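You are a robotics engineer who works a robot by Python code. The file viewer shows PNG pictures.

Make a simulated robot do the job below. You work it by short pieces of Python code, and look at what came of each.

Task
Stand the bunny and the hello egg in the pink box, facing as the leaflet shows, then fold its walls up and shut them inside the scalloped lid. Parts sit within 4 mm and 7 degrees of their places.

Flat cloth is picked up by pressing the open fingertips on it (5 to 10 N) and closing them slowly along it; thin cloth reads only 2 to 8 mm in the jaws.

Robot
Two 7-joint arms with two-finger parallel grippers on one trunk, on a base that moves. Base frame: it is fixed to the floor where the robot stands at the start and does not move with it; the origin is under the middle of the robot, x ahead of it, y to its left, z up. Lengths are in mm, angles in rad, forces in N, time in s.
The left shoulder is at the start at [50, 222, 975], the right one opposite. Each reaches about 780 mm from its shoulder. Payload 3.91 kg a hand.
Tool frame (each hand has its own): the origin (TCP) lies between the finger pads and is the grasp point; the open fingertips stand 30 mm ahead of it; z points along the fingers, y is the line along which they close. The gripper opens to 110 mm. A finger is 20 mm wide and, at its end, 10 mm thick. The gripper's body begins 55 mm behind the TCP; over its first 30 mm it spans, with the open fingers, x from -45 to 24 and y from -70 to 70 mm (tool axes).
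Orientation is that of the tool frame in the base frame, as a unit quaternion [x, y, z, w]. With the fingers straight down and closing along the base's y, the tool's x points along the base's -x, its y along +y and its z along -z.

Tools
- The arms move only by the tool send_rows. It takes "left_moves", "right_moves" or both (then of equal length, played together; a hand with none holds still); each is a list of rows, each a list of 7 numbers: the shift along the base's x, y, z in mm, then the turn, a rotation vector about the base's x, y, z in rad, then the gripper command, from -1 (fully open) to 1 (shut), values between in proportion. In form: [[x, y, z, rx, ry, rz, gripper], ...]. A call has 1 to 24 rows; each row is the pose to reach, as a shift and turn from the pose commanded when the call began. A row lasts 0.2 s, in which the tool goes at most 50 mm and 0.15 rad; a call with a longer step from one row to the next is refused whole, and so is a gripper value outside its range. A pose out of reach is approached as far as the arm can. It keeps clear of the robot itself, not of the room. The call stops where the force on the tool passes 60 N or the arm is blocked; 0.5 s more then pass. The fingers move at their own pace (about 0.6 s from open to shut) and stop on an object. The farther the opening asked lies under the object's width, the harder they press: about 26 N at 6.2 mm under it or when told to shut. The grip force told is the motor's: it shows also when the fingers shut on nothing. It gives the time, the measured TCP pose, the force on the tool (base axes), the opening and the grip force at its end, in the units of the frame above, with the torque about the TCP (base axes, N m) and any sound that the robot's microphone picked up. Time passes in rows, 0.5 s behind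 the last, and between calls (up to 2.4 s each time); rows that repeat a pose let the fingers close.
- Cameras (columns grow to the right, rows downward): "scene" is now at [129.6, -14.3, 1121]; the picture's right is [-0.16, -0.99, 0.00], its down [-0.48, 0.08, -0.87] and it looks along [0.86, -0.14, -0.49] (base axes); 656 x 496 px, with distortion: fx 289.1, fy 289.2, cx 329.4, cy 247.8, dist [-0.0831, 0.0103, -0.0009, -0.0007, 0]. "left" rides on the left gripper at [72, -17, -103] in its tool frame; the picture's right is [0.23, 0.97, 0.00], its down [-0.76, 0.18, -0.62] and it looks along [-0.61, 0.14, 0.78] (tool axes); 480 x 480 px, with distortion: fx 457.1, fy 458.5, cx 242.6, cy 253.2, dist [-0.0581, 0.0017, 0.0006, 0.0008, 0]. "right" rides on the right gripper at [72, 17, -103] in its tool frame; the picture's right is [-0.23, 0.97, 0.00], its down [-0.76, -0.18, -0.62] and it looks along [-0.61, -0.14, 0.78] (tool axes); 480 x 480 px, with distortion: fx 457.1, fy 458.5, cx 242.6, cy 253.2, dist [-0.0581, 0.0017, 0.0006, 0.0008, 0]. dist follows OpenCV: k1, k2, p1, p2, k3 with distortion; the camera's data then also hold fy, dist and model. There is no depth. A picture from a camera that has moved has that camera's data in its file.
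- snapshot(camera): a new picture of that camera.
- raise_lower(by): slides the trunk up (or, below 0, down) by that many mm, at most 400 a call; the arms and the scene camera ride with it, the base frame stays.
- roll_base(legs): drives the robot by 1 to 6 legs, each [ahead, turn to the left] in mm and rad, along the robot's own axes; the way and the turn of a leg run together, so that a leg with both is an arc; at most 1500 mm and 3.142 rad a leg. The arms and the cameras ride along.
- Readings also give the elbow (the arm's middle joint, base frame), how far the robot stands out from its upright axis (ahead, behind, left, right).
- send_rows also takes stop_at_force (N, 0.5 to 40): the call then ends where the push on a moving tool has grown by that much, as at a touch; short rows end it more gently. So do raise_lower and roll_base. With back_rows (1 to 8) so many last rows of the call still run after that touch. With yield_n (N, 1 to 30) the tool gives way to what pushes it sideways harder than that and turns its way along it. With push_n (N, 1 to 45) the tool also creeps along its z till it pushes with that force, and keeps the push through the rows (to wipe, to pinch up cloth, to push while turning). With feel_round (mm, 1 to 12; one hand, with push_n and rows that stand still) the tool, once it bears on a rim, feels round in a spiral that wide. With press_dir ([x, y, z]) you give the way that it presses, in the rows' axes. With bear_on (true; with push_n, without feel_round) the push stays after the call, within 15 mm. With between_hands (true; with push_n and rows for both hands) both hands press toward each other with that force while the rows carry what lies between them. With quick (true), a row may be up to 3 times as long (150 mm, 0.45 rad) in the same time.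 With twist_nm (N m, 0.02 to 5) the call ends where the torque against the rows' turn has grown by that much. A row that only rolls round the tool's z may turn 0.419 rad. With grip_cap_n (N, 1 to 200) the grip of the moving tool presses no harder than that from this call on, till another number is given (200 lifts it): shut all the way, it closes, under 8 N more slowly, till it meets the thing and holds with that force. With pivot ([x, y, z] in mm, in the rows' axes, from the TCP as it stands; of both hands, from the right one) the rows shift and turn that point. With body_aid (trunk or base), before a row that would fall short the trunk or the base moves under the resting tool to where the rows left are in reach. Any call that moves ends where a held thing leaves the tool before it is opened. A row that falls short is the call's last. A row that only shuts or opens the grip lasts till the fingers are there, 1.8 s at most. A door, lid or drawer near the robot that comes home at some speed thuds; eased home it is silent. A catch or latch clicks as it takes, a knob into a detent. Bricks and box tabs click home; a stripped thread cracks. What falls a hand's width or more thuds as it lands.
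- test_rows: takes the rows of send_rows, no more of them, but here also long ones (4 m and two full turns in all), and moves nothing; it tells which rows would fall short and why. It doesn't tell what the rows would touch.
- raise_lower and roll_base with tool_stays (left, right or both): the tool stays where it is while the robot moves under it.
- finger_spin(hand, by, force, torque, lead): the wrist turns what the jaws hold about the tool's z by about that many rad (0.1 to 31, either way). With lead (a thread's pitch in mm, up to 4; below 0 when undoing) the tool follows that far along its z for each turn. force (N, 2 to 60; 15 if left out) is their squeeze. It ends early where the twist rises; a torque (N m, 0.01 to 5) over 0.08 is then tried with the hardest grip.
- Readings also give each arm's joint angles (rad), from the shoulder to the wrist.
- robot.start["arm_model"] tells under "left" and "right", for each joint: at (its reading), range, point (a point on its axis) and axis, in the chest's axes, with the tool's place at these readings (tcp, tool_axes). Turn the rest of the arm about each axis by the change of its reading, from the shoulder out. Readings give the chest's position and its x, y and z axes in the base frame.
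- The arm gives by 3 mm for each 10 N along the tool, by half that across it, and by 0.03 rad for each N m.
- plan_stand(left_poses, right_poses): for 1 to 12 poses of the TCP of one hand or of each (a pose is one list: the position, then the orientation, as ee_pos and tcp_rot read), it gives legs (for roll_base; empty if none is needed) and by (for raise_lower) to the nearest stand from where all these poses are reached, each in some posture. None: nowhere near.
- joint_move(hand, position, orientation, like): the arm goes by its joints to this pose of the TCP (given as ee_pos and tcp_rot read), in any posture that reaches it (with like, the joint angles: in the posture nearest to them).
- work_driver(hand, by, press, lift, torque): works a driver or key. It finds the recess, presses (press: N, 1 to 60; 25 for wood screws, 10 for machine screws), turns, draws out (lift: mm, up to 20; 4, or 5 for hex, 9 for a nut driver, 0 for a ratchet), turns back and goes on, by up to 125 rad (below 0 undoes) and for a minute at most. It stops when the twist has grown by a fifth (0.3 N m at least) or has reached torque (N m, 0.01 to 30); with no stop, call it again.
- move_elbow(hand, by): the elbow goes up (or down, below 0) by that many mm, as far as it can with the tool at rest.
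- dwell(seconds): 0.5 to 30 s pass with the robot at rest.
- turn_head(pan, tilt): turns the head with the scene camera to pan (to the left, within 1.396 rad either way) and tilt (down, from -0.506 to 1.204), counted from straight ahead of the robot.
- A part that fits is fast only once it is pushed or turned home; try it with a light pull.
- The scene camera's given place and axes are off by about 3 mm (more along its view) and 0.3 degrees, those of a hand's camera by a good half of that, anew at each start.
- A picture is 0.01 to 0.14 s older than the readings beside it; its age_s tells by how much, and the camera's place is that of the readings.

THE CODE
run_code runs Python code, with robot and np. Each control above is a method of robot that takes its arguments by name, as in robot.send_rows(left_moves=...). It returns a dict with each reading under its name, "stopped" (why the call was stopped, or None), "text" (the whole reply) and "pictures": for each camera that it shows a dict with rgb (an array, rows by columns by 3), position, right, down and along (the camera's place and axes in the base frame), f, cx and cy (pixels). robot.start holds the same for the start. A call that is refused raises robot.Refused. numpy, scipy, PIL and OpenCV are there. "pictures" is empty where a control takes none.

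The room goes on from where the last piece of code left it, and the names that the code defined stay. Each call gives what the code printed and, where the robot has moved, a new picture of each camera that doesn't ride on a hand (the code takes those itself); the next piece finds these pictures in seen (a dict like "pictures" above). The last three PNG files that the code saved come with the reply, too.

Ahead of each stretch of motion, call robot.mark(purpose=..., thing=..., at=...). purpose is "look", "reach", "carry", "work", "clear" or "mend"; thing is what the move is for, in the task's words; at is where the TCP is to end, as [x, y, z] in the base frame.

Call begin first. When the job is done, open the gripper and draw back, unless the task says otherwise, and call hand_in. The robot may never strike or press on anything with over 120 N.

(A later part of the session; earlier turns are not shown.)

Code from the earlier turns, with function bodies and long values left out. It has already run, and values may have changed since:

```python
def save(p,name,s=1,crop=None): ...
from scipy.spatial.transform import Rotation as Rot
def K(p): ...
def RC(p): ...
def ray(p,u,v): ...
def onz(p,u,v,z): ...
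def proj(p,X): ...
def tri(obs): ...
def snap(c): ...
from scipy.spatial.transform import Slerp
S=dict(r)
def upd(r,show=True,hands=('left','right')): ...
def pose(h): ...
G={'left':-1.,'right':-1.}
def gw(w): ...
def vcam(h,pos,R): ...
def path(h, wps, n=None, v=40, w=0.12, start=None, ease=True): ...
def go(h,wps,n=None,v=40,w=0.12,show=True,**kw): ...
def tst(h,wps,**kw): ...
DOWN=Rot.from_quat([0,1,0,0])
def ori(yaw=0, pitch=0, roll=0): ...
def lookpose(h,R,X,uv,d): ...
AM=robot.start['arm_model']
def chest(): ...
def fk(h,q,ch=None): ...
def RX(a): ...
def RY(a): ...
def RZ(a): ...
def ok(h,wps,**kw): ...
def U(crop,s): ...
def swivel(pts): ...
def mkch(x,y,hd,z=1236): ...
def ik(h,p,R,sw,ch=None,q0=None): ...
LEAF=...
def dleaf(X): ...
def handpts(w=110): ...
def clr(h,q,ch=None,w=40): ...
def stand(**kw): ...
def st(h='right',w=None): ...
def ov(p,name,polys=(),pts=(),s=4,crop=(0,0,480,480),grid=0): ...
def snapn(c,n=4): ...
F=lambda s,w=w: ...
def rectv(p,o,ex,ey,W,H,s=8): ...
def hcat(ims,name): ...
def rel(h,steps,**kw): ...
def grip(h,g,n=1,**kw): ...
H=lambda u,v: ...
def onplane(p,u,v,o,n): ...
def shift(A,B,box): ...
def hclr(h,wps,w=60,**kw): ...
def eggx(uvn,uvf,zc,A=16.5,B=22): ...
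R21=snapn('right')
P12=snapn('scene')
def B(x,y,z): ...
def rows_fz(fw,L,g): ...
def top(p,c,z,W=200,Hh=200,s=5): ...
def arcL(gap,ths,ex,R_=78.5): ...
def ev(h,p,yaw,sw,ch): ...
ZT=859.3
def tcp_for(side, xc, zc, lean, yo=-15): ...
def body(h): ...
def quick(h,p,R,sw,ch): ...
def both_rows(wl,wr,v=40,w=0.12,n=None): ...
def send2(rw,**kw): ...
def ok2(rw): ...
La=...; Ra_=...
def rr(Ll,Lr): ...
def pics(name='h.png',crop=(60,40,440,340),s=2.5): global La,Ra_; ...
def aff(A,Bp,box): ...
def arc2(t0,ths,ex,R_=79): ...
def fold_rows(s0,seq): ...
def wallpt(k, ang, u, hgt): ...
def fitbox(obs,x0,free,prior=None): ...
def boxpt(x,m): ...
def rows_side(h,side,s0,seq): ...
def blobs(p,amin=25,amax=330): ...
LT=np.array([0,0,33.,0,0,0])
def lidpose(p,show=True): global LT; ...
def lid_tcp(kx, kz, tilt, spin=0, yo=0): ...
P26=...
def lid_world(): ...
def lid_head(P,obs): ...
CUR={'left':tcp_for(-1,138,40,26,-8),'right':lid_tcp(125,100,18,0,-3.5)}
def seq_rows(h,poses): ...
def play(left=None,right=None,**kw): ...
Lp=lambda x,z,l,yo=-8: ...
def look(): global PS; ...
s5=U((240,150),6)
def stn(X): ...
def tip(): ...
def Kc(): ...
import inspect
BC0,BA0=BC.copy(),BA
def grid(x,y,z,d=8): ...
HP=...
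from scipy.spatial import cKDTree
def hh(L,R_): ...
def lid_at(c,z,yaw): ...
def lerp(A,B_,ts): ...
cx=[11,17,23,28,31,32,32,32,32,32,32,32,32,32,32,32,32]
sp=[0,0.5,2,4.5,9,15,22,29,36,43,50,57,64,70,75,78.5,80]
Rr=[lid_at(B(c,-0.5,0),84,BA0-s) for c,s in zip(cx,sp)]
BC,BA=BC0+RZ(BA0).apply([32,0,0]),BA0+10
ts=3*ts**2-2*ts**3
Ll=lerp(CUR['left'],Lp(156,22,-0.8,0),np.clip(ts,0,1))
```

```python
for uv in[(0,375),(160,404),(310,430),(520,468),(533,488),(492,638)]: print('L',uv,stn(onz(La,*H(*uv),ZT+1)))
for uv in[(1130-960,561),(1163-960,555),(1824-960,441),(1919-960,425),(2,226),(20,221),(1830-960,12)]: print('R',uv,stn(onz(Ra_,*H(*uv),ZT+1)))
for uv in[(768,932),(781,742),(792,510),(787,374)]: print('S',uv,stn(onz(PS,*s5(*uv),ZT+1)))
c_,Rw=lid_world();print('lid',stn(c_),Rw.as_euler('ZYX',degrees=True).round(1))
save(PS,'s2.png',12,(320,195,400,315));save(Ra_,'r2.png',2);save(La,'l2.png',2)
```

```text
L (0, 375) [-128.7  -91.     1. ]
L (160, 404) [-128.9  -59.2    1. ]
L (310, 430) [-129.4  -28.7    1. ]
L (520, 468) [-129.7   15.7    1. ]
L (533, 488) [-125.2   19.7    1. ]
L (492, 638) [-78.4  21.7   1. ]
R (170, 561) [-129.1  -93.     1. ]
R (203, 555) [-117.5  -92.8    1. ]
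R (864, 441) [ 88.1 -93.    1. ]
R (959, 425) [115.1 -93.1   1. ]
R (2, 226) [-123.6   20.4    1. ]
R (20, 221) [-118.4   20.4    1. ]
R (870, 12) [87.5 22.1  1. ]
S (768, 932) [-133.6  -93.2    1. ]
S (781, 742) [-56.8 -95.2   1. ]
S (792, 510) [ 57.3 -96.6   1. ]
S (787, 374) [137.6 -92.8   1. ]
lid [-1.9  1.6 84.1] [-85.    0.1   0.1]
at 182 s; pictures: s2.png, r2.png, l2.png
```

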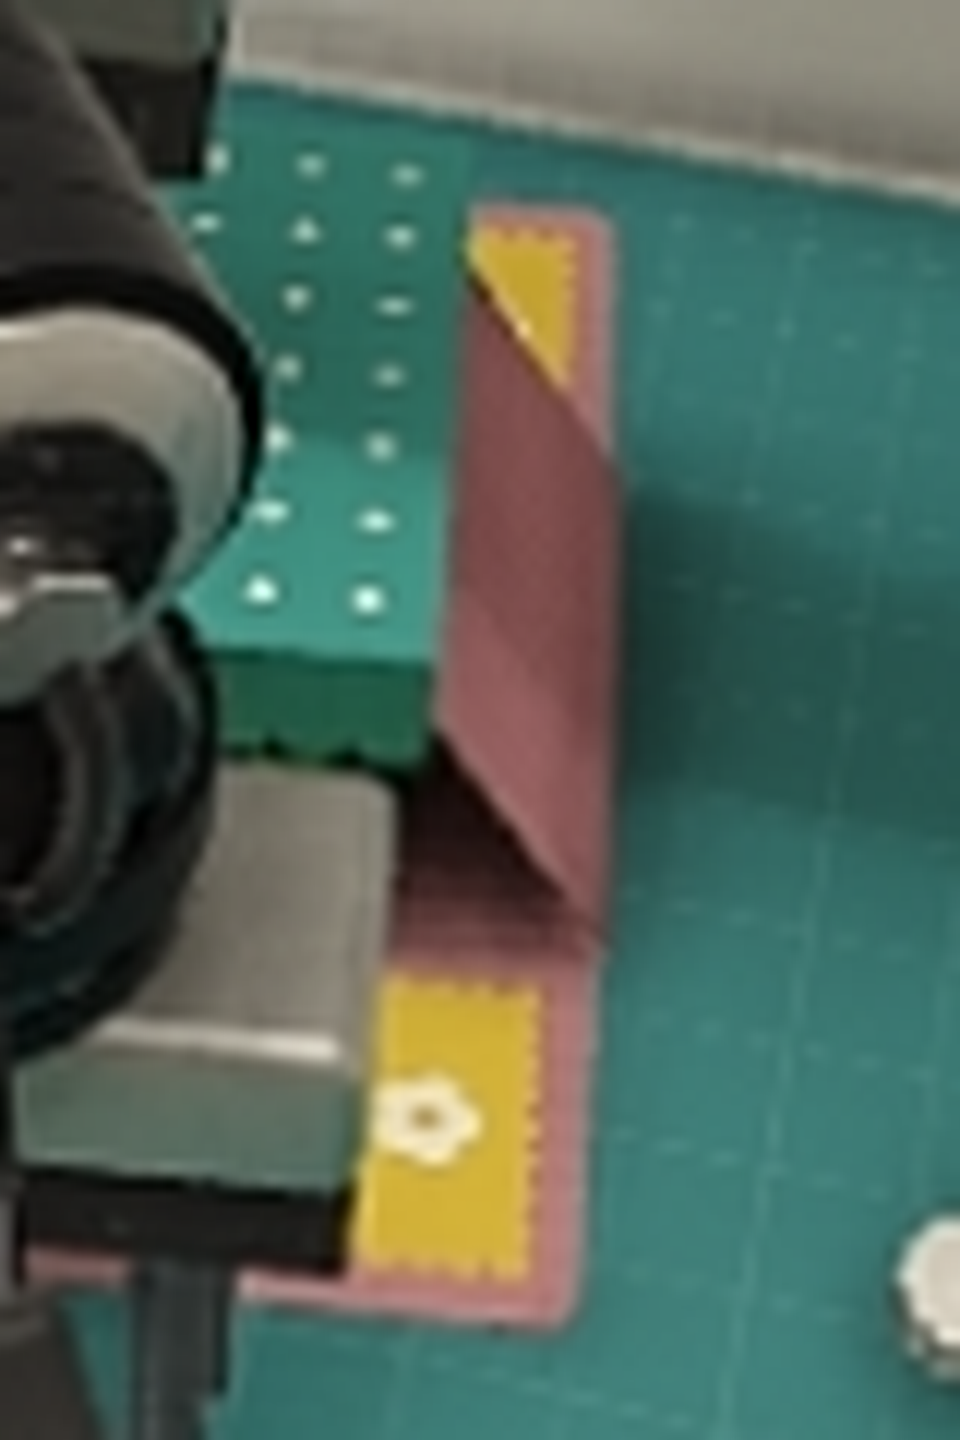

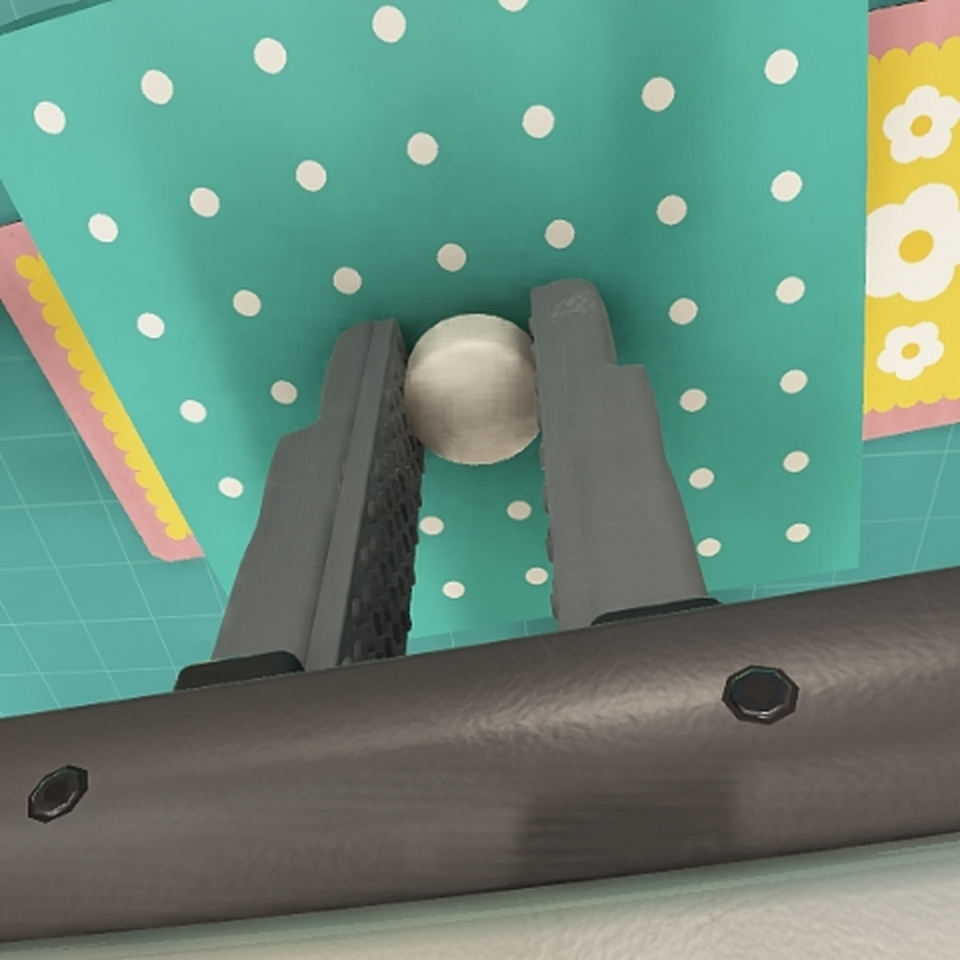

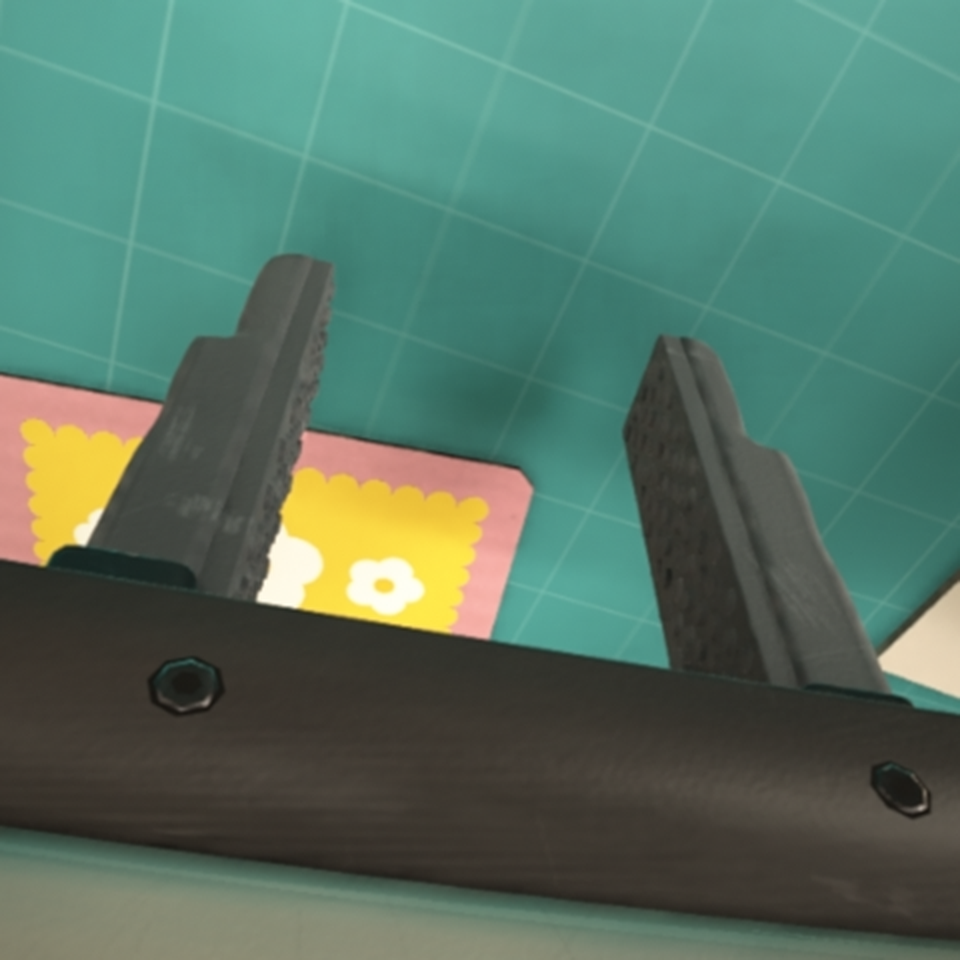

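```python
for k,v in list(globals().items()):
    if k.startswith('_') or callable(v) or inspect.ismodule(v): continue
    if isinstance(v,dict) and 'rgb' in v: print(k,'pic',end='; ');continue
    s=repr(v)
    if len(s)<130: print(k,'=',s.replace('\n',''),end='; ')
import os;print(os.listdir('.'))
```

```text
robot = <__main__.Robot object at 0x7fd04e5b4980>; p = array([ 696.795, -313.048,  986.068]); P1 pic; P0 pic; R0 pic; L0 pic; P2 pic; P3 pic; R1 pic; L1 pic; uv = (787, 374); P4 pic; G = {'left': 0.054545454545454564, 'right': 1.0}; h = 'right'; tp = array([ 636.4, -322.6,  961.9]); dr = array([ 0.834,  0.243, -0.495]); nrm = array([-0.88,  0.05,  0.47]); y = -450; x = 180; L2 pic; L3 pic; z = 88; L4 pic; L5 pic; a = (64, 80, 13, -270); P5 pic; q = array([ 1.688,  0.438, -2.029,  1.182, -1.127,  1.374,  2.489]); sw = 75; e = np.float64(2.8765505012162057e-13); out = [np.float64(0.0), (183, 231, 228, 187, -60), np.float64(0.0), (183, 231, 228, 187, -88)]; qd = [np.float64(0.7253743710122876), np.float64(0.688354575693754), np.float64(0.0), np.float64(0.0)]; P = [[1000, -300, 1000]]; P6 pic; R2 pic; R3 pic; R4 pic; w = 44.8; nm = 'egg'; ey = array([-0.07 , -0.998,  0.   ]); R5 pic; Rn = array([[-0.227,  0.974,  0.   ],       [-0.762, -0.178, -0.623],       [-0.607, -0.142,  0.782]]); R6 pic; R7 pic; R8 pic; P7 pic; n_ = array([ 0.998, -0.062, -0.003]); R9 pic; P8 pic; R10 pic; P9 pic; R11 pic; R12 pic; R13 pic; P10 pic; R14 pic; xs = array([ 0.2, -1.9]); gr = [array([52.5, -2.6, 46. ]), array([51.3,  2.3, 46. ]), array([-27. ,   3.2,  46. ])]; dy = -3; dx = 15; d = array([0.372, 4.399, 0.   ]); R15 pic; R16 pic; R17 pic; P11 pic; sl = array([[ 6.969, -3.541, 59.7  ],       [ 6.933,  1.027, 59.7  ]]); R18 pic; tb = array([[ 6.739, -2.604, 55.   ],       [ 6.757,  1.531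, 55.   ]]); dd = array([ 0.204, -0.72 ,  4.7  ]); R19 pic; R20 pic; R21 pic; P12 pic; BC = array([ 703.551, -314.2  ,    0.   ]); BA = 4.7; R22 pic; E = array([[  5.046, -37.729,  49.   ],       [  4.333,  68.161,  49.   ]]); fw = array([ 0.996, -0.092,  0.   ]); R23 pic; gap = np.float64(2.883402726880263); R24 pic; P13 pic; hd = 45; yaw = -95.0; e_ = np.float64(0.20135129101783672); R25 pic; P14 pic; ang = np.float64(-5.1644111163603155); R26 pic; R27 pic; P15 pic; c0 = array([ 651.987, -308.034,  860.   ]); ql = [1.7, 0.9, -2.2, 1.4, -1.4, 1.0, 0]; qr = [1.3, 0.8, -1.7, 1.4, -1.6, 1.3, -1]; ZT = 859.3; xc = 57; zc = 69; ll = 28; lr = 15; pl = array([ 497.95 , -306.161,  911.437]); pr = array([ 803.863, -333.81 ,  911.437]); q2 = array([ 1.472,  1.015, -1.747,  1.356, -1.364,  1.475, -2.291]); e2_ = np.float64(2.9177235981013025e-13); A_ = array([[478.706,  -0.257,  48.46 ],       [442.567,  -0.175,  70.225]]); Dr = np.float64(510.8112694604111); r_ = (180, -450, 40, 464, np.float64(-0.16), 44, 528); x0 = [652, -308, 860, -5, 0, 0, 50, 0, 33, 0]; y0 = -198.8; h0 = 1.582; a_ = np.float64(1.5863117538423297); P16 pic; hc = [134, 107, 83, 65, 49, 36, 28, 28, 28]; La pic; Ra_ pic; Ln = array([[ 0.227,  0.974,  0.   ],       [-0.762,  0.178, -0.623],       [-0.607,  0.142,  0.782]]); t_ = np.float64(0.008623507684659248); El = array([[-12.003, -25.965,  28.9  ],       [-11.979,  27.71 ,  28.9  ]]); Er = array([[ 12.57 , -37.637,  28.9  ],       [ 11.856,  63.579,  28.9  ]]); gl = np.float64(1.9910588079389342); gr_ = np.float64(2.2128811719887054); fx = array([ 0.996, -0.09 ,  0.   ]); P17 pic; Fl = array([[-48.724, -17.146,  28.9  ],       [-48.536,  13.126,  28.9  ],       [ -9.304,  64.87 ,  28.9  ]]); La0 pic; Ra0 pic; P18 pic; P19 pic; HX = 58.0; xb = array([ 631.423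, -306.221,  861.   ,   -5.446,    0.   ,    0.   ,         55.   ,    0.   ,   35.   ,    0.   ]); P20 pic; P21 pic; La1 pic; Ra1 pic; P22 pic; P23 pic; x1 = [654, -308.5, 860.5, -5.2, 0, 0, 50, 0, 40, 0]; t = 40; KN = array([834.169, 619.299, 907.   ]); R30 pic; kn = array([839.8, 627.8, 898.7]); c1 = array([912.677, 573.075, 882.   ]); c2 = array([895.263, 699.579, 882.   ]); la = np.float64(7.837885669372017); R31 pic; b_ = (285, 249); zl = 102.5; cen = array([ -1.437,   4.294, 102.5  ]); R32 pic; DS = 17.14; LT = array([-0.394, -0.149, 32.096, -0.44 , -0.441,  0.066]); R33 pic; P24 pic; x0_ = 169.3; y0_ = -137.1; P25 pic; xH = array([ 647.381, -306.236,  862.808,   -5.44 ,    0.   ,    0.   ,         53.795,    0.   ,   35.065,    0.   ]); k = (80, 45, 45); P26 pic; cH = array([ 712.322, -315.724,  978.481]); xH2 = array([ 648.705, -305.85 ,  861.   ,   -5.394,    0.   ,    0.   ,         51.946,    0.   ,   34.706,    0.   ]); PS pic; Ls_ = [(53, 64, 34), (51.5, 64, 35), (51.5, 63.5, 36), (51.5, 63, 36)]; Rs_ = [(62, 82, 14), (62, 82, 14), (62, 82, 12.5), (62, 82, 11)]; xr = array([ 688.08 , -313.067,  869.361,   -4.936,    8.322,    0.   ,        100.   ,    0.   ,   80.   ,    0.   ]); xl = array([ 685.256, -311.024,  869.952,   -4.352,    8.272,    0.314,        100.   ,    0.   ,   80.   ,    0.   ]); c_ = array([ 701.493, -312.741,  943.403]); n = 'pose'; BC0 = array([ 671.688, -311.244,    0.   ]); BA0 = -5.3; da = 20; q0 = array([ 1.738,  0.506, -2.059,  1.477, -1.365,  1.19 ,  2.752]); cx = [11, 17, 23, 28, 31, 32, 32, 32, 32, 32, 32, 32, 32, 32, 32, 32, 32]; sp = [0, 0.5, 2, 4.5, 9, 15, 22, 29, 36, 43, 50, 57, 64, 70, 75, 78.5, 80]; ['now.json', '.link', 'r.png', 'l2.png', '.new', 'a.png', '.mark', 'c.png', 's.png', 'h.png', '.shown', 's2.png', 's1.png', 'l0.png',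 'l.png', 'printed.txt', 'r2.png', 'pics', 'r0.png', 'b.png']
at 182 s; pictures: none, as the robot has not moved
```

```python
save(P12,'a.png',6,(240,170,410,330));save(R21,'b.png',2);save(P26,'c.png',6,(240,150,410,330))
```

```text
at 182 s; pictures: a.png, b.png, c.png
```

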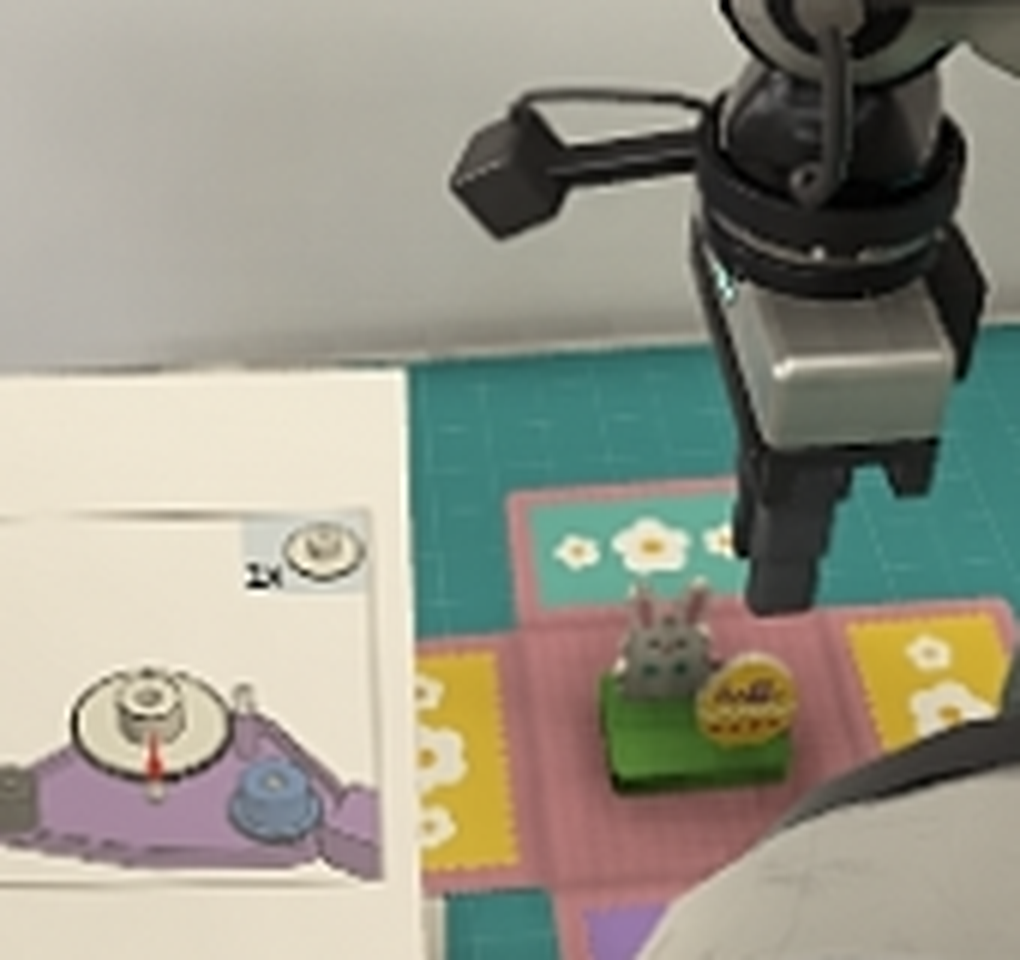

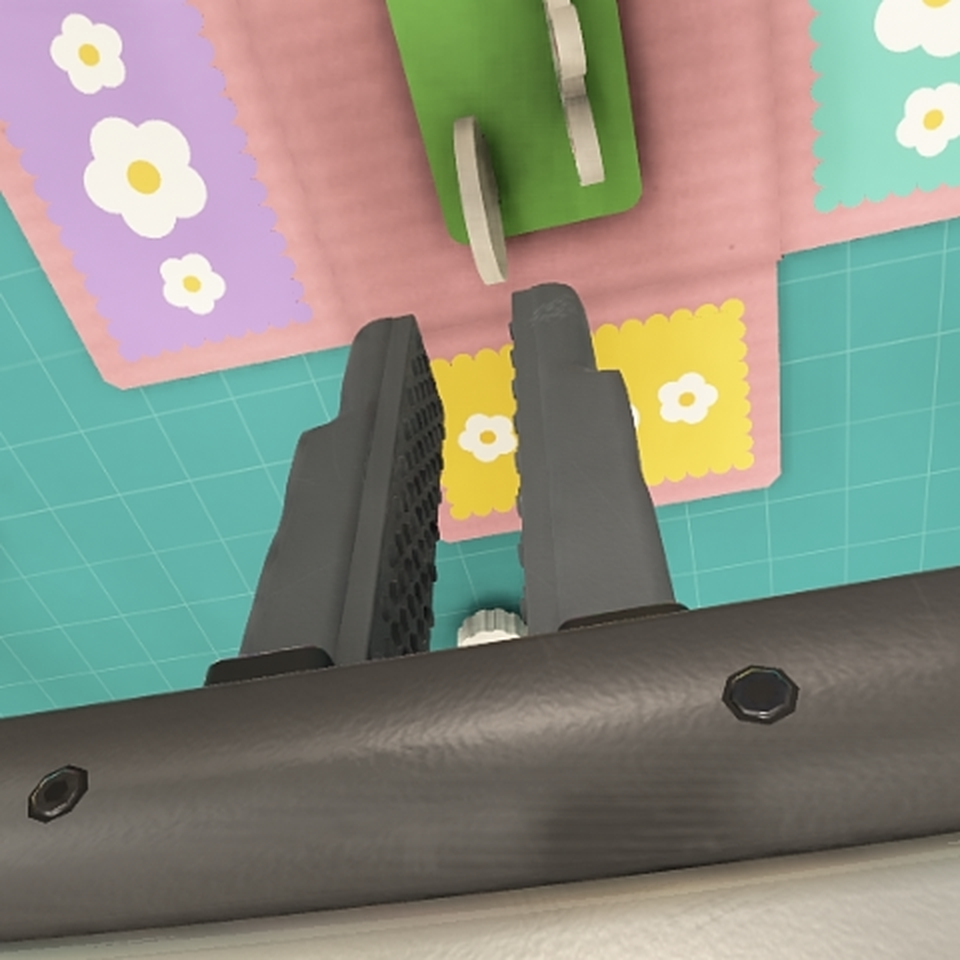

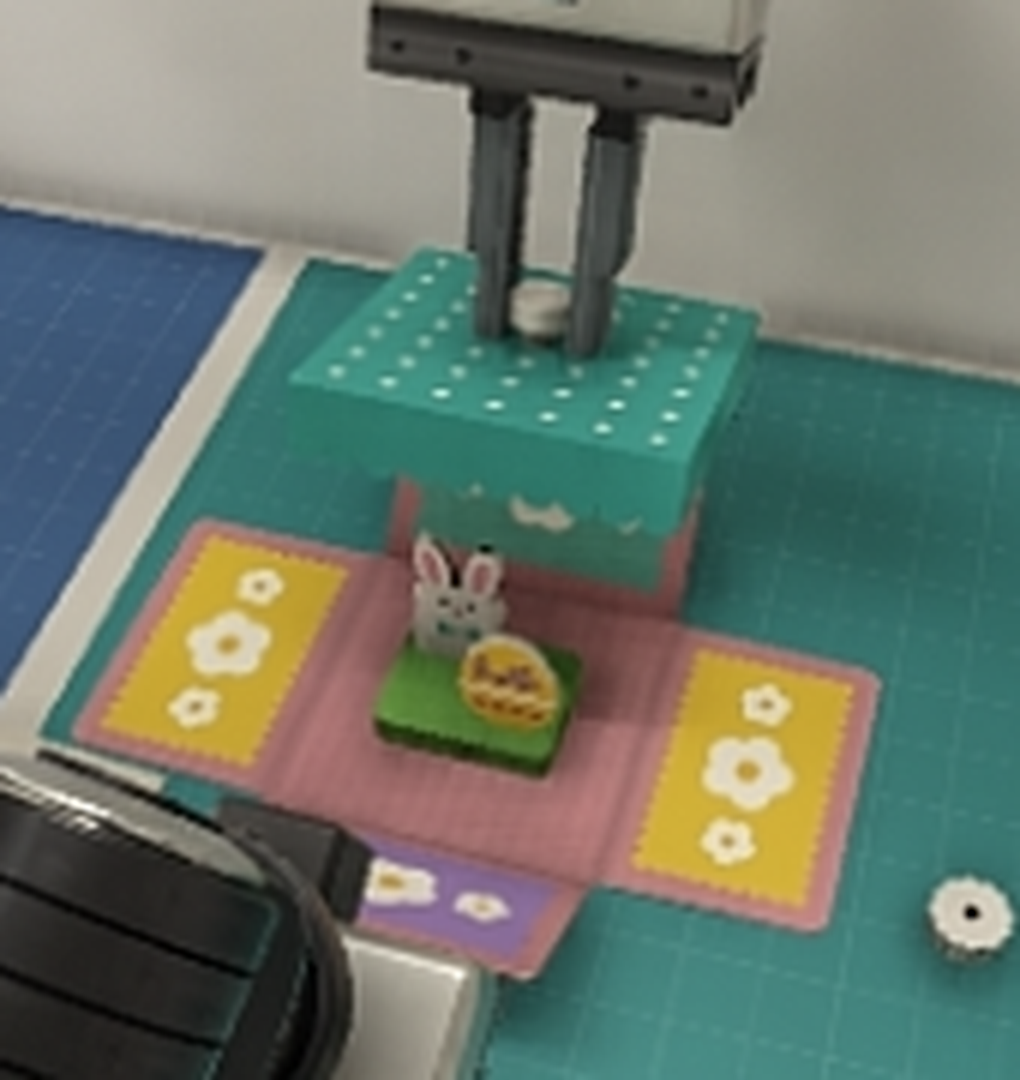

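```python
BC=B(5,-38,0);CUR['left']=(CUR['left'][0]+RZ(BA).apply([-3.3,-1,0]),CUR['left'][1])
sm=lambda n:(lambda t:3*t**2-2*t**3)(np.linspace(0,1,n+1)[1:])
Ll=lerp(CUR['left'],Lp(123,5,7,0),sm(5))
print([hh(a,CUR['right']) for a in Ll],[hh(Ll[-1],lid_tcp(57,84,0,-90,y)) for y in(20,0,-20)])
if min(hh(a,CUR['right']) for a in Ll)>15:
    robot.mark(purpose='reach',thing='yellow wall of the pink box, to pin it',at=Lp(123,2,7,0)[0].tolist())
    r=play(left=Ll)
    r=send2({'left_moves':[[0,0,0,0,0,0,G['left']]]*4},push_n=3,bear_on=True);print(tip());look()
```

```text
[47, 42, 37, 32, 31] [31, 31, 31]
t 183.9 stopped: None ["left joints allow a turn about the tool's z of: [0.873, -5.061]"]
  left [577.0, -364.2, 892.5] [-0.04, 0.997, 0.004, 0.059] F [0.0, 0.2, 0.5] T [0.03, -0.01, -0.02] w 50.7 g 0.1
  right [701.8, -312.9, 975.3] [0.675, 0.738, 0.0, -0.005] F [0.3, -0.4, -0.2] T [0.02, -0.04, 0.0] w 20.2 g 26.0
{}
t 184.8 stopped: None ["left joints allow a turn about the tool's z of: [0.873, -5.061]"]
  left [577.4, -364.1, 892.2] [-0.04, 0.997, 0.004, 0.059] F [0.8, 0.9, 2.0] T [-0.04, 0.04, -0.01] w 50.8 g 0.2
  right [701.7, -312.7, 975.3] [0.675, 0.738, 0.001, -0.004] F [0.1, 0.2, 0.6] T [0.01, 0.0, -0.01] w 20.2 g 26.4
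[-121.3   -1.3    4.3]
lid in tool [-0.39 -0.15 32.09 -0.45 -0.45  0.06] n 32 rms 0.06
at 185 s; pictures: scene, h.png, s.png
```

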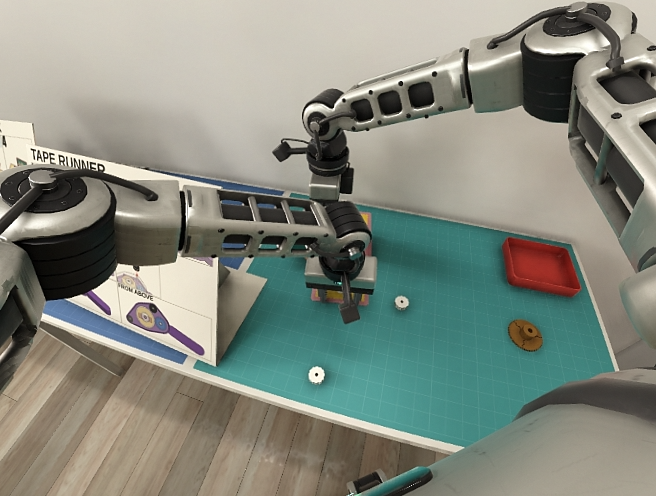

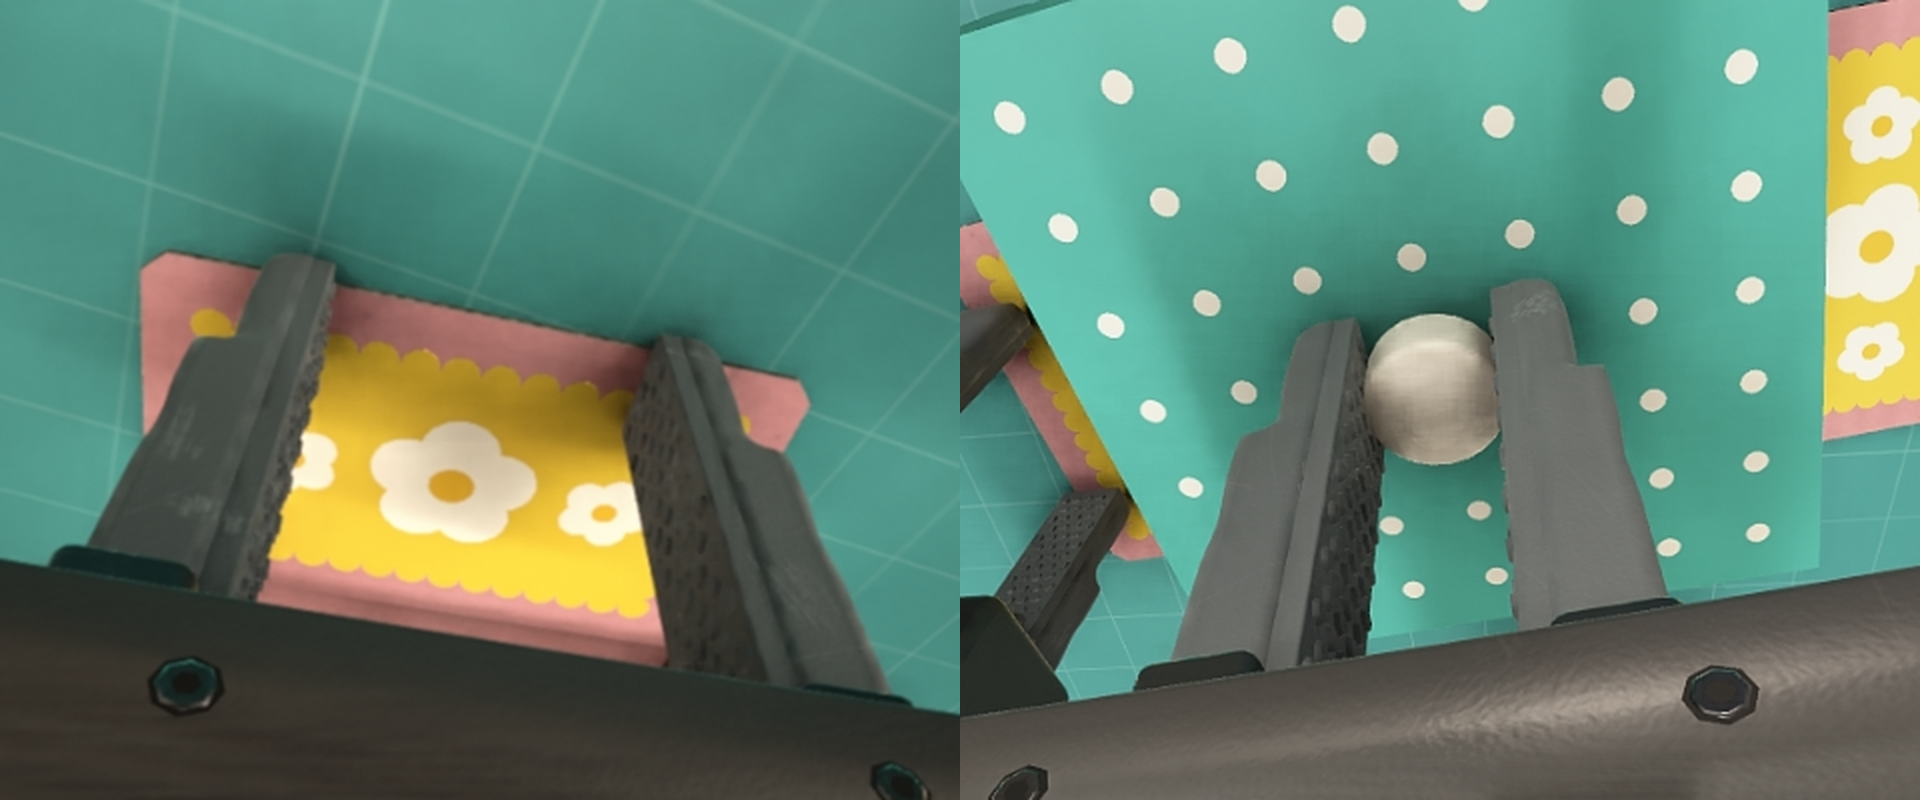

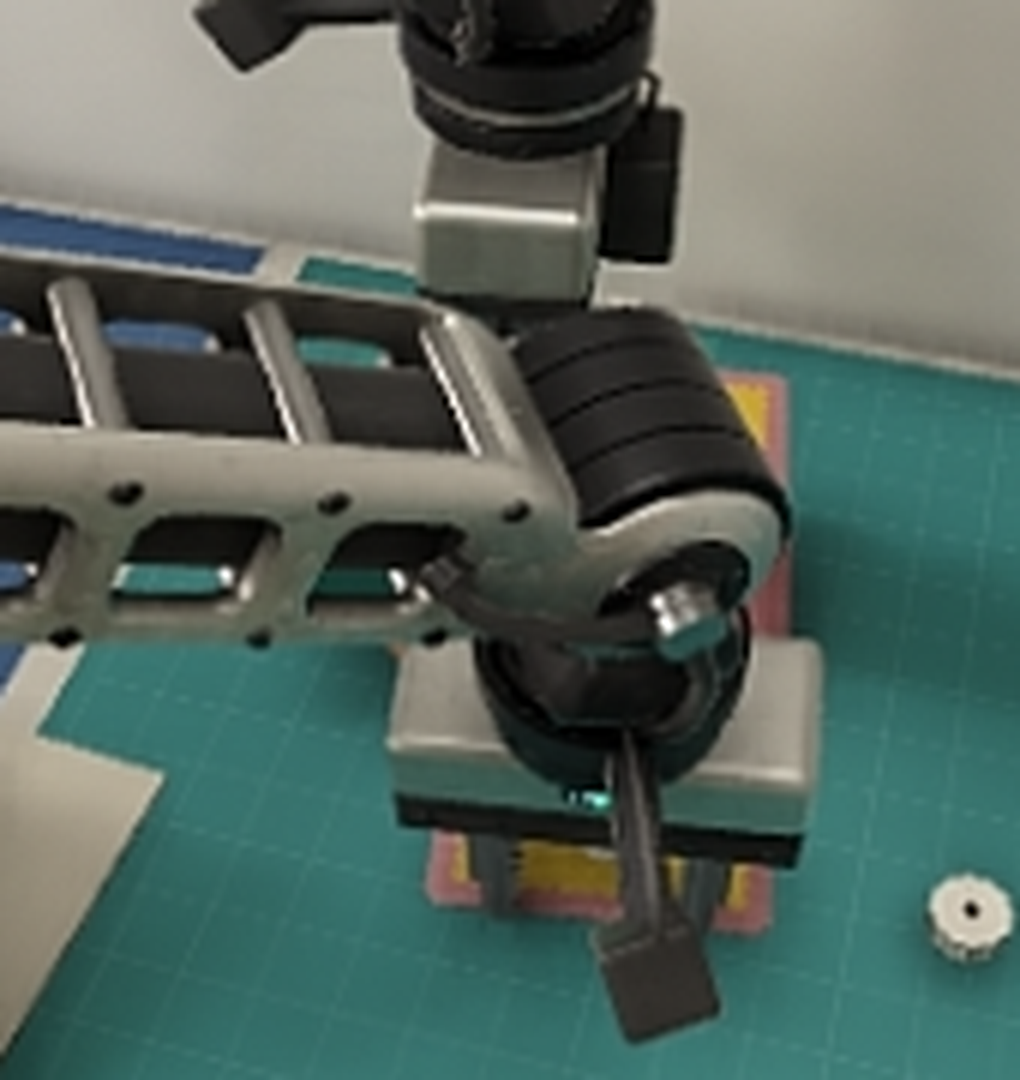

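```python
LaA=La
ys=[35,28,19,9,-1,-10,-17,-20,-19,-14,-7,-2,0]
Rr=[lid_tcp(min(57.5+0.4*i,60),84,0,-90,y) for i,y in enumerate(ys)]
robot.mark(purpose='work',thing='purple and teal walls, creased upright by the scalloped lid',at=Rr[-1][0].tolist())
r=play(right=Rr);look();print(shift(LaA,La,(175,165,305,290)));c_,Rw=lid_world();print('lid',stn(c_),Rw.as_euler('ZYX',degrees=True).round(1),tip())
```

```text
t 187.7 stopped: None ["right joints allow a turn about the tool's z of: [3.491, -2.618]"]
  left [577.4, -364.2, 892.2] [-0.04, 0.997, 0.004, 0.059] F [0.2, -1.2, 2.7] T [-0.02, -0.01, 0.02] w 50.8 g 0.1
  right [707.5, -349.8, 976.6] [0.675, 0.738, 0.0, -0.005] F [0.1, 0.3, 0.4] T [-0.02, -0.01, 0.02] w 20.2 g 26.0
{}
lid in tool [-0.39 -0.15 32.09 -0.45 -0.42  0.06] n 32 rms 0.05
[ 0.15 -0.06]
lid [-4.3  2.  85.2] [-85.    0.    0.1] [-121.4   -1.4    4.3]
at 188 s; pictures: scene, h.png, s.png
```

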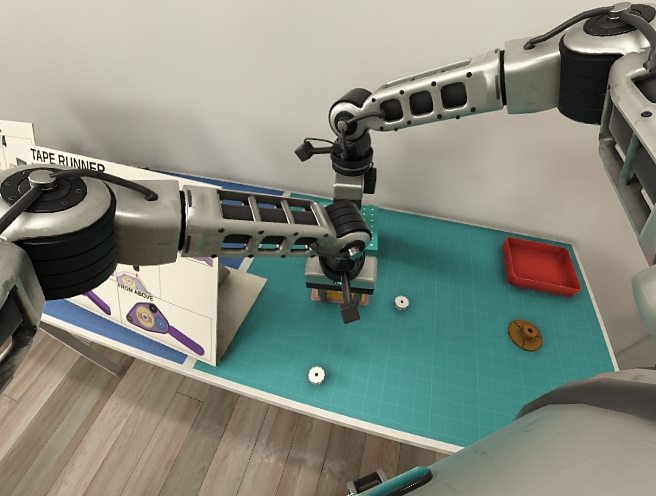

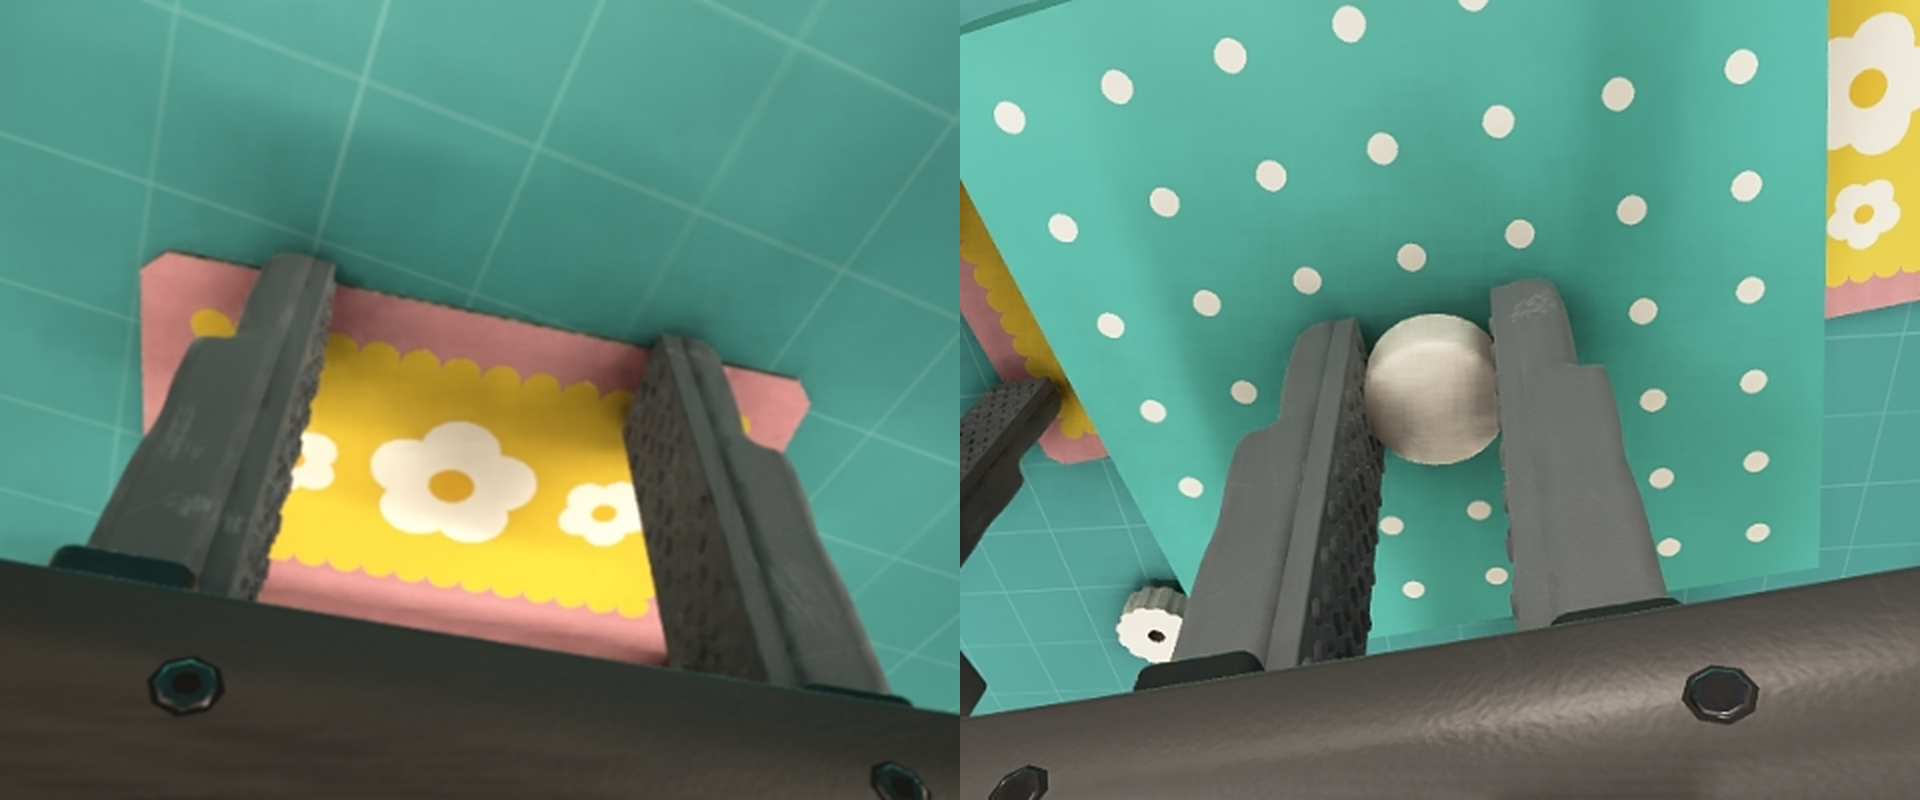

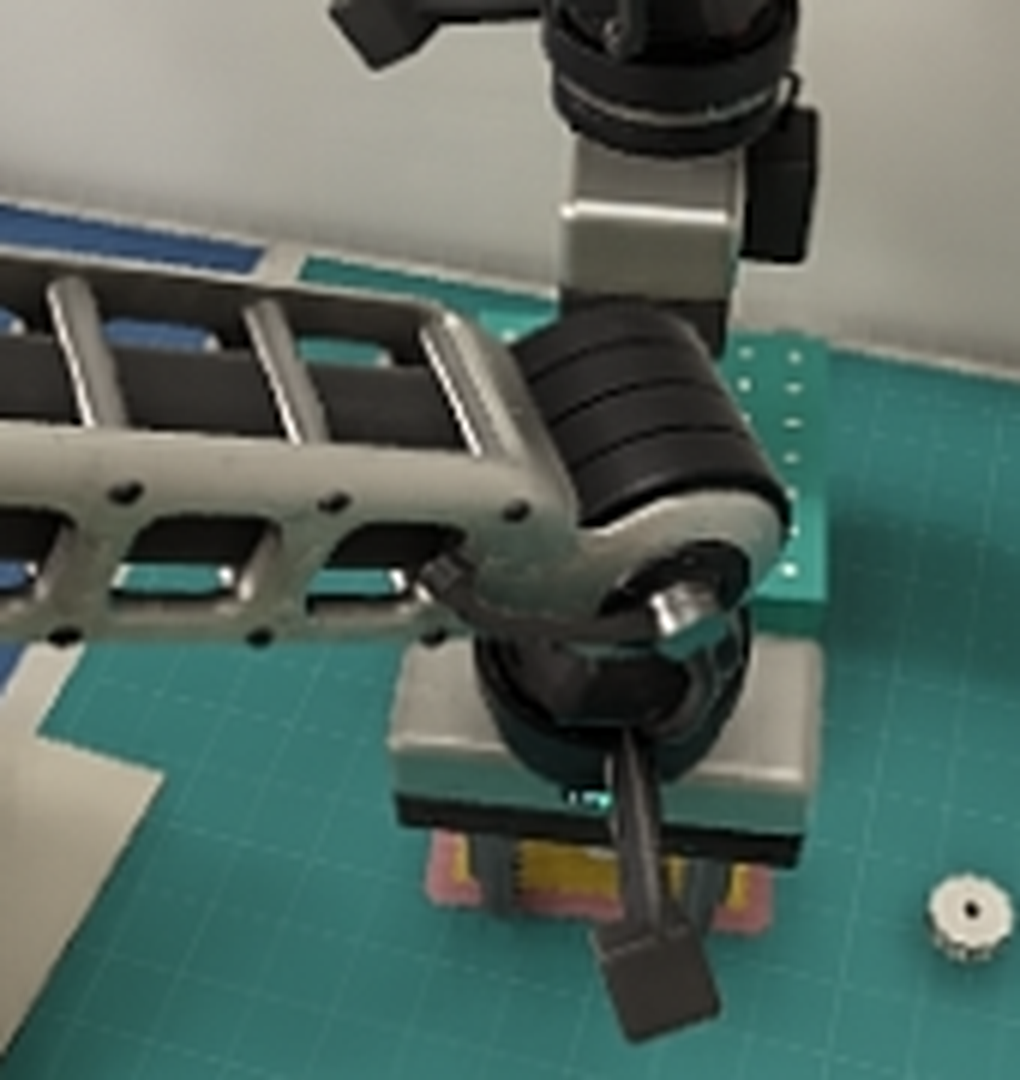

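```python
for uv in[(140,269),(165,252),(798,379),(811,405),(451,486),(604,513),(144,430),(783,450)]: print('L',uv,stn(onz(La,*H(*uv),ZT+3.5)))
for uv in[(1064-960,464),(1047-960,454),(1110-960,457),(1826-960,319),(1919-960,301),(1868-960,88),(1863-960,214)]: print('R',uv,stn(onz(Ra_,*H(*uv),ZT+1)),stn(onz(Ra_,*H(*uv),ZT+3)))
save(Ra_,'r2.png',5,(0,80,100,280));save(Ra_,'a.png',5,(400,0,480,200))
```

```text
L (140, 269) [-134.7  -57.3    3.5]
L (165, 252) [-138.7  -53.4    3.5]
L (798, 379) [-139.9   50.1    3.5]
L (811, 405) [-135.4   54.8    3.5]
L (451, 486) [-101.1   -1.2    3.5]
L (604, 513) [-101.4   28.8    3.5]
L (144, 430) [-100.9  -57.8    3.5]
L (783, 450) [-124.7   54.7    3.5]
R (104, 464) [-134.7  -56.4    1. ] [-133.3  -55.2    3. ]
R (87, 454) [-138.1  -51.9    1. ] [-136.7  -50.7    3. ]
R (150, 457) [-119.7  -57.1    1. ] [-118.4  -55.9    3. ]
R (866, 319) [ 87.5 -56.3   1. ] [ 86.8 -55.1   3. ]
R (959, 301) [111.7 -55.9   1. ] [110.8 -54.8   3. ]
R (908, 88) [96.   1.7  1. ] [95.3  2.3  3. ]
R (903, 214) [ 96.  -28.7   1. ] [ 95.3 -27.8   3. ]
at 188 s; pictures: r2.png, a.png
```

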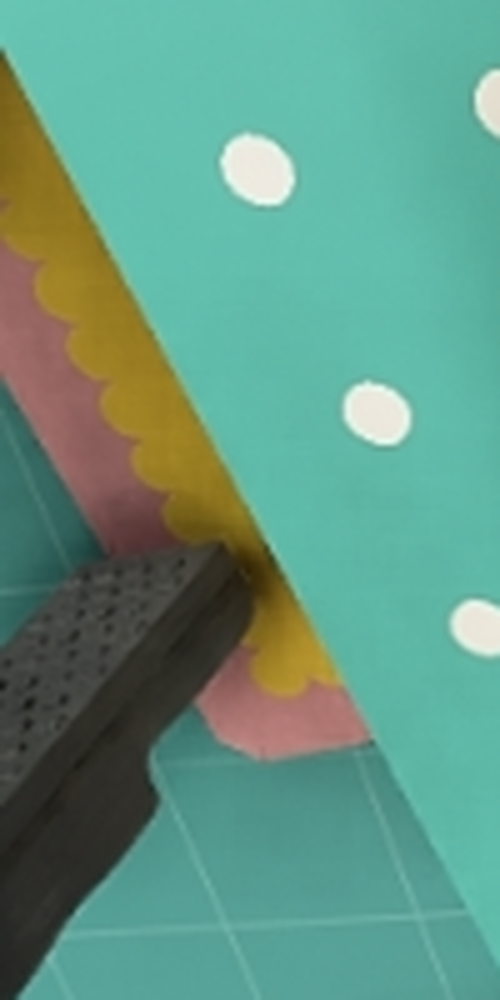

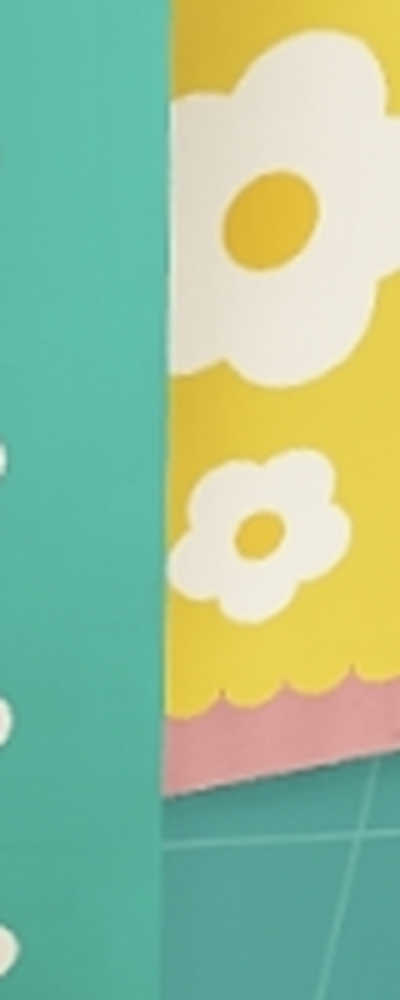

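```python
Rr=[lid_tcp(*a,-90) for a in[(60.3,83.7,1.5),(61,83,4.5),(62,82,8),(63,81,11),(63.4,80.2,13.2),(63.6,79.5,14)]]
robot.mark(purpose='work',thing='scalloped lid, tilted to take the yellow wall',at=lid_tcp(63.6,76.5,14,-90)[0].tolist())
r=play(right=Rr);k0=Kc();print(k0);p0=pose('right')[0]
r=send2({'right_moves':[[0,0,-0.45*i,0,0,0,1] for i in range(1,13)]},stop_at_force=2);print(Kc(),pose('right')[0]-p0);look()
```

```text
t 189.2 stopped: None ["right joints allow a turn about the tool's z of: [3.665, -2.443]"]
  left [577.4, -364.2, 892.2] [-0.04, 0.997, 0.004, 0.059] F [0.2, 0.6, 2.6] T [-0.02, -0.02, 0.0] w 50.8 g 0.0
  right [722.1, -350.5, 985.7] [0.671, 0.731, -0.09, -0.087] F [-0.6, -0.2, -0.6] T [0.01, 0.02, 0.0] w 20.2 g 25.7
{}
[  2.3 -61.9  94. ]
t 191.9 stopped: None ["right joints allow a turn about the tool's z of: [3.665, -2.443]"]
  left [577.4, -364.2, 892.2] [-0.04, 0.997, 0.004, 0.059] F [-0.2, -0.4, 3.4] T [-0.02, 0.0, 0.03] w 50.7 g 0.0
  right [723.0, -349.5, 981.4] [0.671, 0.731, -0.09, -0.086] F [-0.7, 0.6, -0.1] T [-0.02, -0.03, 0.01] w 20.2 g 26.0
[  3.3 -61.   89.7] [ 0.9  1.  -4.3]
lid in tool [-0.4  -0.14 32.09 -0.44 -0.42  0.07] n 32 rms 0.06
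at 192 s; pictures: scene, h.png, s.png
```

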